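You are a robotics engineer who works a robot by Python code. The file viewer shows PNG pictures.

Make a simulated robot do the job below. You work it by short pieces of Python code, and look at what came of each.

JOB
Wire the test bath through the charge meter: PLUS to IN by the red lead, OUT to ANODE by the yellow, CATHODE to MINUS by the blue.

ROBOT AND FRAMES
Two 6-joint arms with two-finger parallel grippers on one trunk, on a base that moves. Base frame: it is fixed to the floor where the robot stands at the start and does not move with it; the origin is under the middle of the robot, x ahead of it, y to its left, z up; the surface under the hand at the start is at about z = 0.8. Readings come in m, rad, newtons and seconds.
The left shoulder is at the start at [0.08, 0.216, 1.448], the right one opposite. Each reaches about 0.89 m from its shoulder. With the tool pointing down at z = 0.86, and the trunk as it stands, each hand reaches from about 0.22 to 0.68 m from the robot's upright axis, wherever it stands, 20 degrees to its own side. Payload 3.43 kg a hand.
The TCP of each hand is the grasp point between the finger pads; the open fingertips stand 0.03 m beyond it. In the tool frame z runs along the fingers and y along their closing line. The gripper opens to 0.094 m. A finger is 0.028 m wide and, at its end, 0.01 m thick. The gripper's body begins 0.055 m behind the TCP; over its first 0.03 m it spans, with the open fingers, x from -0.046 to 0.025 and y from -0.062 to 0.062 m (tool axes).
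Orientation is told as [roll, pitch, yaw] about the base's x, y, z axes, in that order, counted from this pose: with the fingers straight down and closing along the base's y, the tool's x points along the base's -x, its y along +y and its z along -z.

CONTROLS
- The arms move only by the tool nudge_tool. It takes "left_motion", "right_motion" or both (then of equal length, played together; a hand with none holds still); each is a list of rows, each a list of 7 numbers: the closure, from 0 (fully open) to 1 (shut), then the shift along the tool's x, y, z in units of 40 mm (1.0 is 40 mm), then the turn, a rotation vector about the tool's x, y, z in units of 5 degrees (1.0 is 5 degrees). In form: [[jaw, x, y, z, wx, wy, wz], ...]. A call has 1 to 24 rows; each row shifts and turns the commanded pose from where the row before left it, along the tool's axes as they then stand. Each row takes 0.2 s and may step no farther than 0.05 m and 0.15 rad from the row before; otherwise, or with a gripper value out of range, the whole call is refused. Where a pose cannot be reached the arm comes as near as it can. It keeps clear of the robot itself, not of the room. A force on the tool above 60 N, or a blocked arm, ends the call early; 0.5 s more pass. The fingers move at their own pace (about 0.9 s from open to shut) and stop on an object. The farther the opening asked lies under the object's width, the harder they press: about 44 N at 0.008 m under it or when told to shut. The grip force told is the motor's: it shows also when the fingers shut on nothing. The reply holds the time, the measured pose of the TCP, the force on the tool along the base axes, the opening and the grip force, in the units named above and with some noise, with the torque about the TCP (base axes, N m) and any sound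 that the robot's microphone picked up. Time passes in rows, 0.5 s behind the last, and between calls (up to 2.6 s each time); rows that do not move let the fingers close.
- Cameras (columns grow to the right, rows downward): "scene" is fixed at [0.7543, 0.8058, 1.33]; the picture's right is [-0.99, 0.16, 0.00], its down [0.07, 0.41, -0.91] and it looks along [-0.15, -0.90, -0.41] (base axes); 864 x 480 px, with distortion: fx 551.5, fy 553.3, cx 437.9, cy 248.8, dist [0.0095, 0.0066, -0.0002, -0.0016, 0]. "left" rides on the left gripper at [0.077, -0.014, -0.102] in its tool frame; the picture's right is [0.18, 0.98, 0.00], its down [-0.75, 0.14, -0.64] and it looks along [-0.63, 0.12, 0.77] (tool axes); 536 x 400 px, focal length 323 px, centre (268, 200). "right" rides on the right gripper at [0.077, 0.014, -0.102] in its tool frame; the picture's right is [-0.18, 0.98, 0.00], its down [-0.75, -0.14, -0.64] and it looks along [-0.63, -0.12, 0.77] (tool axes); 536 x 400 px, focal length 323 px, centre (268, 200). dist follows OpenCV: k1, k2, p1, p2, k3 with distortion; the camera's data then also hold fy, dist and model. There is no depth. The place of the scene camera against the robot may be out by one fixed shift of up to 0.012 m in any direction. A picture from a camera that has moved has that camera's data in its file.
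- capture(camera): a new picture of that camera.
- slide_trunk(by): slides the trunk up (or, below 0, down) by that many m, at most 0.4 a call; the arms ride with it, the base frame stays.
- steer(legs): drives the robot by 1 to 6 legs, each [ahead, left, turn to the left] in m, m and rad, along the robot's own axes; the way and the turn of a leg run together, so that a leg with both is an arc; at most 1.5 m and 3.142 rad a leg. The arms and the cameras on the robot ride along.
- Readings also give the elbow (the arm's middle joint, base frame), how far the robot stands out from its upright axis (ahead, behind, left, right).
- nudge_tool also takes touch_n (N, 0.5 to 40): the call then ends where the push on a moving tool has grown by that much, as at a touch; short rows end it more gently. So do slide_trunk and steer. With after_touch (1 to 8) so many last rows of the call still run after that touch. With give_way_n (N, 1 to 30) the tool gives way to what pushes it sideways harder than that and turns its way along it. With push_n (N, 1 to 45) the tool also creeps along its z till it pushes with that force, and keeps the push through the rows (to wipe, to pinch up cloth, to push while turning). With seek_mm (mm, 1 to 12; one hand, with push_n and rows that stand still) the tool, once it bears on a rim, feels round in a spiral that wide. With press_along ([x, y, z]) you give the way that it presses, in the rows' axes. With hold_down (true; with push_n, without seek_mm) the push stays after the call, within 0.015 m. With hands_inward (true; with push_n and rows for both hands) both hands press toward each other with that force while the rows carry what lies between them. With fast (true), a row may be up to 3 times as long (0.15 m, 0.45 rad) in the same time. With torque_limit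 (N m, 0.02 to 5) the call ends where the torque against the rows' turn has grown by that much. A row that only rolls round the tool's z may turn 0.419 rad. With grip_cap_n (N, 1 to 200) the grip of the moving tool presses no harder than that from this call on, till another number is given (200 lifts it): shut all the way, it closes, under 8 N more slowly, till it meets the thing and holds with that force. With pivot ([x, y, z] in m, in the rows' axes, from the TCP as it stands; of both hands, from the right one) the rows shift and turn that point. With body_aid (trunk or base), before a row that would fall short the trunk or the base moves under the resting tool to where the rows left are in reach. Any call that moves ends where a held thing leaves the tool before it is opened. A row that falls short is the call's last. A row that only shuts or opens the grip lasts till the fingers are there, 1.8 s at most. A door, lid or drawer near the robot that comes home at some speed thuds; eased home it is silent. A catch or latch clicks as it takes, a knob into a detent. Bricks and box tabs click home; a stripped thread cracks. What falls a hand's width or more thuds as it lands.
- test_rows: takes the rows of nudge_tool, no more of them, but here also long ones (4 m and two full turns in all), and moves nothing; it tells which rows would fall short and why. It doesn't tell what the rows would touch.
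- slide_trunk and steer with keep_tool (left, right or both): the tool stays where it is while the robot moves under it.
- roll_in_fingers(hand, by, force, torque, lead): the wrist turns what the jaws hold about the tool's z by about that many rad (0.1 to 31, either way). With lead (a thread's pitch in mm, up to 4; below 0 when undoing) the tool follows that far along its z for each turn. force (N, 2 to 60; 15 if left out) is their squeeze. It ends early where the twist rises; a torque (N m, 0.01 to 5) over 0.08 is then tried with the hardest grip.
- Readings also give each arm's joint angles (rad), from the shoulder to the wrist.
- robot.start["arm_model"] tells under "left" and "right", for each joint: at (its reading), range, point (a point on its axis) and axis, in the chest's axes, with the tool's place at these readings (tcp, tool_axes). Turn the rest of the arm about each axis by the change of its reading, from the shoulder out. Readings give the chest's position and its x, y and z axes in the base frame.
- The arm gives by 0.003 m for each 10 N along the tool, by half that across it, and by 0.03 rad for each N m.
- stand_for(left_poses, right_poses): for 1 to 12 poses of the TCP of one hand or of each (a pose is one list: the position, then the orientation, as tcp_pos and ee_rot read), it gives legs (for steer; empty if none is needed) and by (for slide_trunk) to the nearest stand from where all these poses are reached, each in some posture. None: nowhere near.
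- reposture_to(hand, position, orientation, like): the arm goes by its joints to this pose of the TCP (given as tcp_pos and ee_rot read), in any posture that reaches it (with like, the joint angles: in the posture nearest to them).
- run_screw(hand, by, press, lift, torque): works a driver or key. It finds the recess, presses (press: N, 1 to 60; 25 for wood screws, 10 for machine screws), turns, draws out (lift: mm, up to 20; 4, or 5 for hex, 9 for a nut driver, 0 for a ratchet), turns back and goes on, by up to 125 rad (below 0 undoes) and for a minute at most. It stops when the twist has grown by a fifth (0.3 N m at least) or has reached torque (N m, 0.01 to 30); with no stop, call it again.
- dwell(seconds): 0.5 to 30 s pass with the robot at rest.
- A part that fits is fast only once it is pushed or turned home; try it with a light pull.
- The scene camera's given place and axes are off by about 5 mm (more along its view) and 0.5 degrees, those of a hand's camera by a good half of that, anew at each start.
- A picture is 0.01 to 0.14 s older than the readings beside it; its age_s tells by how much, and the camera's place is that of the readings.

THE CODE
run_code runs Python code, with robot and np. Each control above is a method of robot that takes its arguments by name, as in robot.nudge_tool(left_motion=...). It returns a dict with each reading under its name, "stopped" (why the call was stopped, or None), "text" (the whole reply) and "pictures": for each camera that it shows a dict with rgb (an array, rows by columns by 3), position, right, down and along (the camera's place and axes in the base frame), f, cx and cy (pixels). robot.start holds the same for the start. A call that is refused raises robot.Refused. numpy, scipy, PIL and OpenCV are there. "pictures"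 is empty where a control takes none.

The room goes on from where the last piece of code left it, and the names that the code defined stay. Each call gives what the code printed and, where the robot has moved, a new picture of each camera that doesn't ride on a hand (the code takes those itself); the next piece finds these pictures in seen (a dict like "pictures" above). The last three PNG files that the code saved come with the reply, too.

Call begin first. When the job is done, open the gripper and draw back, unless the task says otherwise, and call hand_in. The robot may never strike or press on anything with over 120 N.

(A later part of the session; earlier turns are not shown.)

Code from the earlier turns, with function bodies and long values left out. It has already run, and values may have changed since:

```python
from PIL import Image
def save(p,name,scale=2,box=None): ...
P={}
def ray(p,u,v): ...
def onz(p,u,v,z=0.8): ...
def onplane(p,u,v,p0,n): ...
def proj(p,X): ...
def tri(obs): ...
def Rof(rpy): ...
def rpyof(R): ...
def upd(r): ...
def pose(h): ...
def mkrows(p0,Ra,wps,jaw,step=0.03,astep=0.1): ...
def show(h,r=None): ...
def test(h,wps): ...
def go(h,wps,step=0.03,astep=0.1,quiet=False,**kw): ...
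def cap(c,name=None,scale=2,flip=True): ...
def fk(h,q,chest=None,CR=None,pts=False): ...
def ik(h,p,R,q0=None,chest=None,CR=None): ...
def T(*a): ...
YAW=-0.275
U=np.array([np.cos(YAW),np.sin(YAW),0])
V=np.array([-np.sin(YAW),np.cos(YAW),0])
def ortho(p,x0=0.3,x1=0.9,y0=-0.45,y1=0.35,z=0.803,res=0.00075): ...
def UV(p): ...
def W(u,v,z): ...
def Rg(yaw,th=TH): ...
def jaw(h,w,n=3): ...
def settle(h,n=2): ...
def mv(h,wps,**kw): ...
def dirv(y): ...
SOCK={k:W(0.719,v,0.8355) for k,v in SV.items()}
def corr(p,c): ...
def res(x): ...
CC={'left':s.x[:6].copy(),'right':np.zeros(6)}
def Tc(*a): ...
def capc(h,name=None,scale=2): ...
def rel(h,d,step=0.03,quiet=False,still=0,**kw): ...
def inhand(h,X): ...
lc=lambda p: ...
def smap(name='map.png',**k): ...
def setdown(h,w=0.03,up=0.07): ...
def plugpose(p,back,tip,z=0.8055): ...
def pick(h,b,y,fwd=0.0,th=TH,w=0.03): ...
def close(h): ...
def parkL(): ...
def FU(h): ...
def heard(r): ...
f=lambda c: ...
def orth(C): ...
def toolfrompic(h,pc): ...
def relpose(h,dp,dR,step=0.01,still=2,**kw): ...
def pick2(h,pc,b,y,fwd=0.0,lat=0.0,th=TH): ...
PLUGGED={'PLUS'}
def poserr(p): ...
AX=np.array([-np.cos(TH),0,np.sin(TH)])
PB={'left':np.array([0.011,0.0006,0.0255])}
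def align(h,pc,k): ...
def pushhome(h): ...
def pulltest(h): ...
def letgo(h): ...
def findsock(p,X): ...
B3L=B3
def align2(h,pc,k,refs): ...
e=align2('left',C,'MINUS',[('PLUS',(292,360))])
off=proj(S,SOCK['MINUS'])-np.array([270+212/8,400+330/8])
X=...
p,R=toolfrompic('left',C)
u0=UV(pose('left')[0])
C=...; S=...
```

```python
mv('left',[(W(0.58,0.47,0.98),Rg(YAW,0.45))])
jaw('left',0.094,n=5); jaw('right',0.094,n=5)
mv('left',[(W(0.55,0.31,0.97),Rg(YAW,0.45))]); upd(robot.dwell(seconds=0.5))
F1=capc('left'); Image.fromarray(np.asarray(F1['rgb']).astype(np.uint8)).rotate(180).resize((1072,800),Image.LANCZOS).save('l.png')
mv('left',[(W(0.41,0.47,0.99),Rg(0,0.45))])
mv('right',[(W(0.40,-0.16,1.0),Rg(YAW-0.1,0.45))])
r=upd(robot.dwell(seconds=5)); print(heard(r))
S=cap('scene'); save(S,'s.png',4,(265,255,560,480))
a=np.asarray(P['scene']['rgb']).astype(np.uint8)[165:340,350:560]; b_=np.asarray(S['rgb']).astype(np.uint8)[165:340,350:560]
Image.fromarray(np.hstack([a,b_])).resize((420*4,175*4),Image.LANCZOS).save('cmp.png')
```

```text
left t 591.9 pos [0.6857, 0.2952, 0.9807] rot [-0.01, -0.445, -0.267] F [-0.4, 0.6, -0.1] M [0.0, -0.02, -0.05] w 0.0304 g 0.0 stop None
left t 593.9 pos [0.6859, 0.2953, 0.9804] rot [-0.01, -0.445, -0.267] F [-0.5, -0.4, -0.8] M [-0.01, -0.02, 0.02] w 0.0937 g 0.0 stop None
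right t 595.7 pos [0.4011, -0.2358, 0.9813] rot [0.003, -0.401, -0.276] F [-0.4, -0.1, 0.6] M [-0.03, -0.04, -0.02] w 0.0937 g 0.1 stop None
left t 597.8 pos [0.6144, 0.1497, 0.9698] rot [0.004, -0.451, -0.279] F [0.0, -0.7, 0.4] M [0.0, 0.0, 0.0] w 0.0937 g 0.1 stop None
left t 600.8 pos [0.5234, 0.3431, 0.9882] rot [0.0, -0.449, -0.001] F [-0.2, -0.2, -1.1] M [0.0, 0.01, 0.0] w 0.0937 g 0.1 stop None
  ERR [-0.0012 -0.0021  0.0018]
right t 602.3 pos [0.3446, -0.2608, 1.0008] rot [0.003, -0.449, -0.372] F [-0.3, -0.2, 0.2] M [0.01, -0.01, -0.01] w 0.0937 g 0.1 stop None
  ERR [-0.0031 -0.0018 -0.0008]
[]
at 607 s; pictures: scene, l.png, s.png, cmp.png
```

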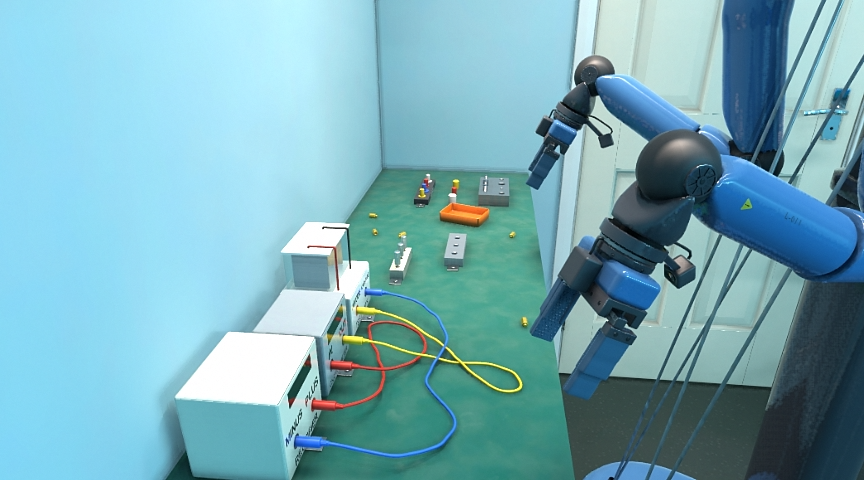

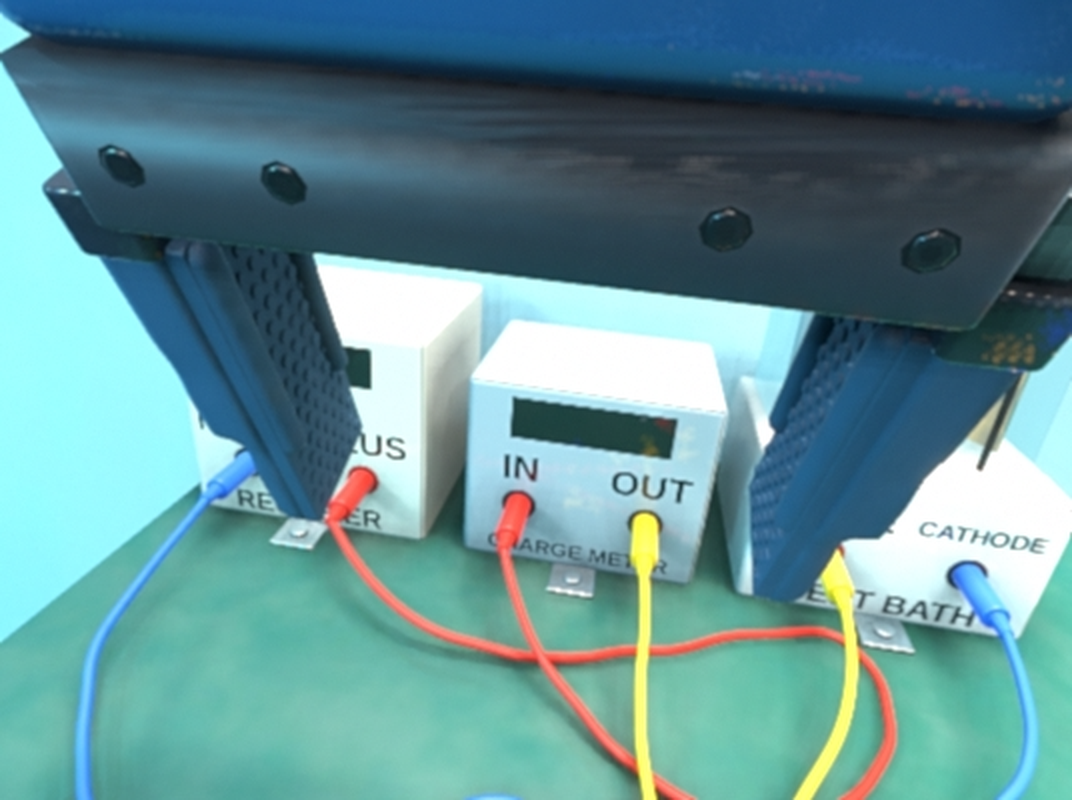

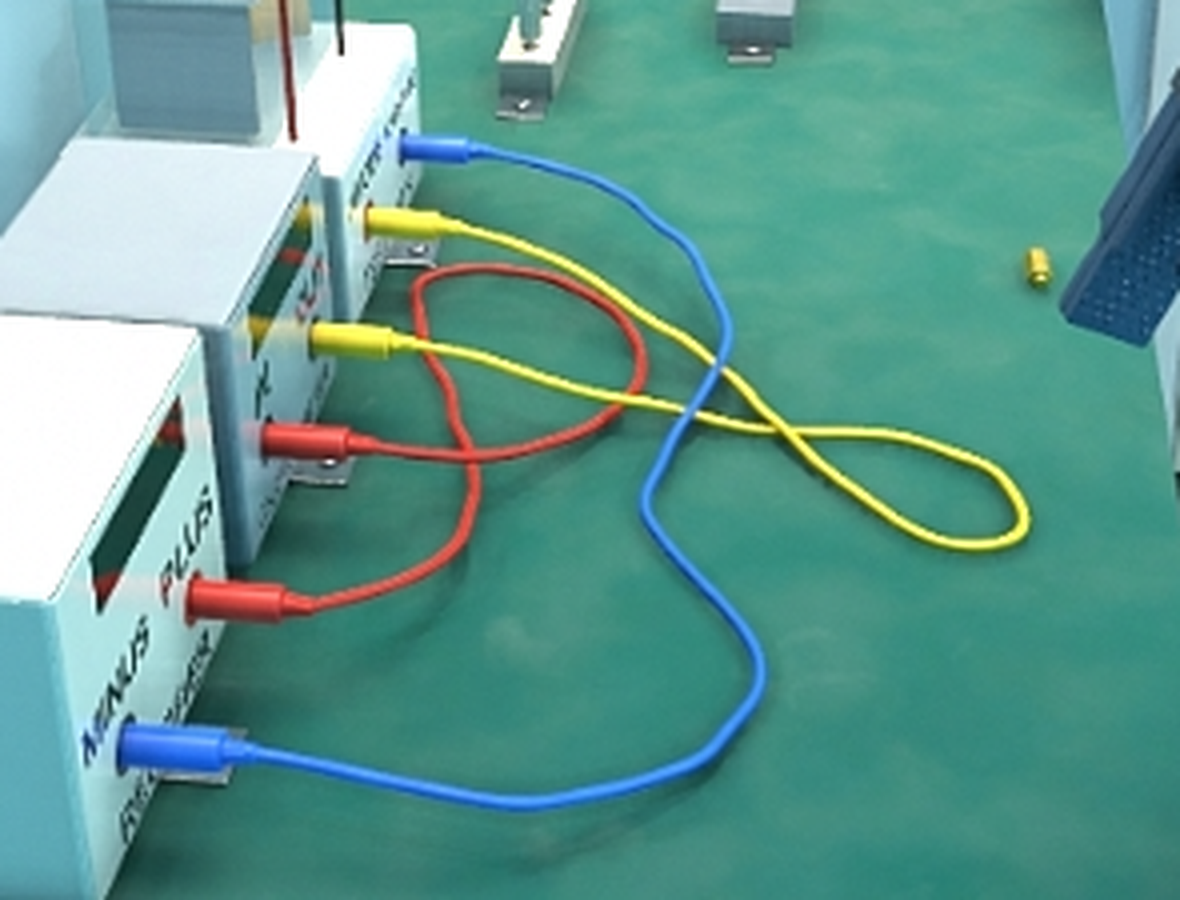

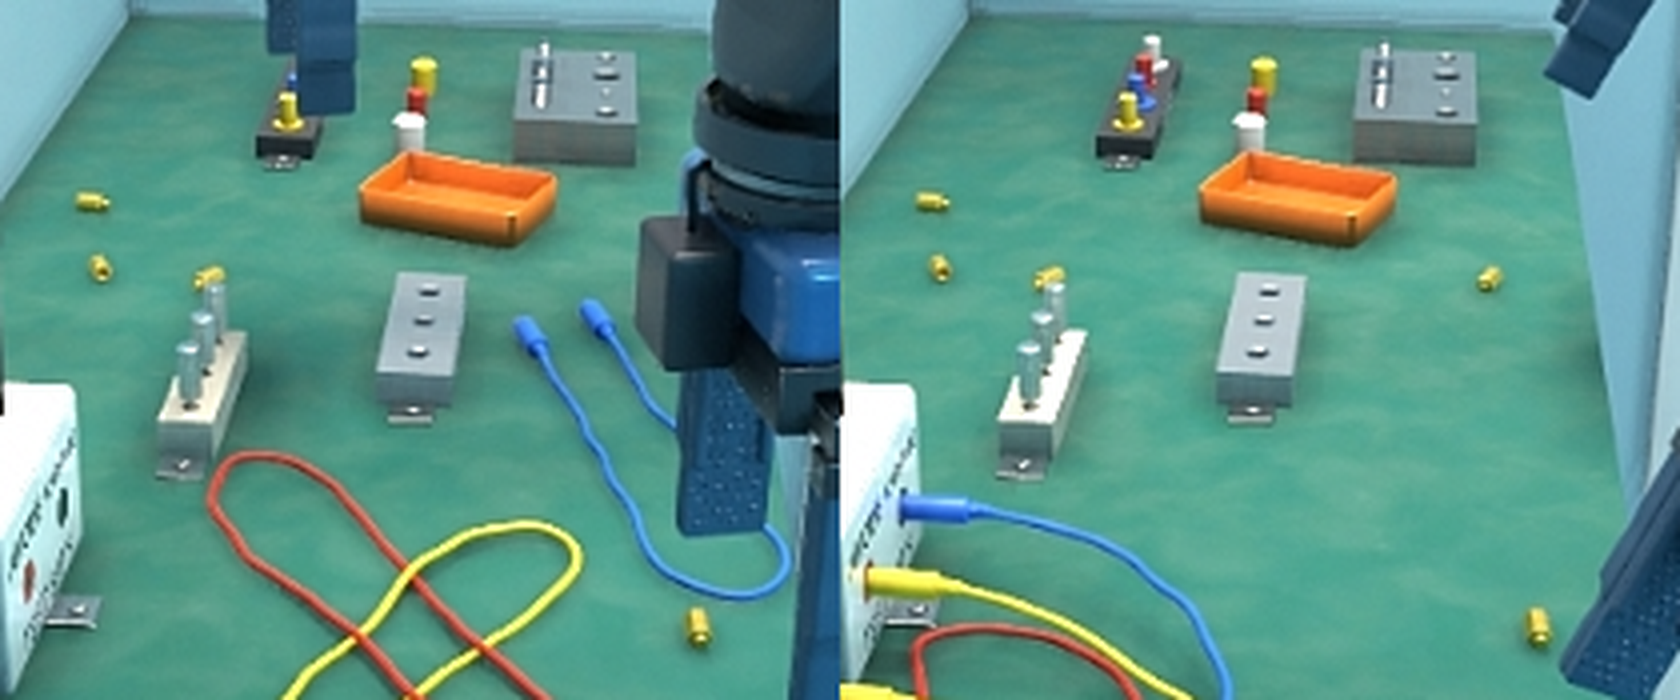

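Request:
hand_in()

```text
Handed in.
```

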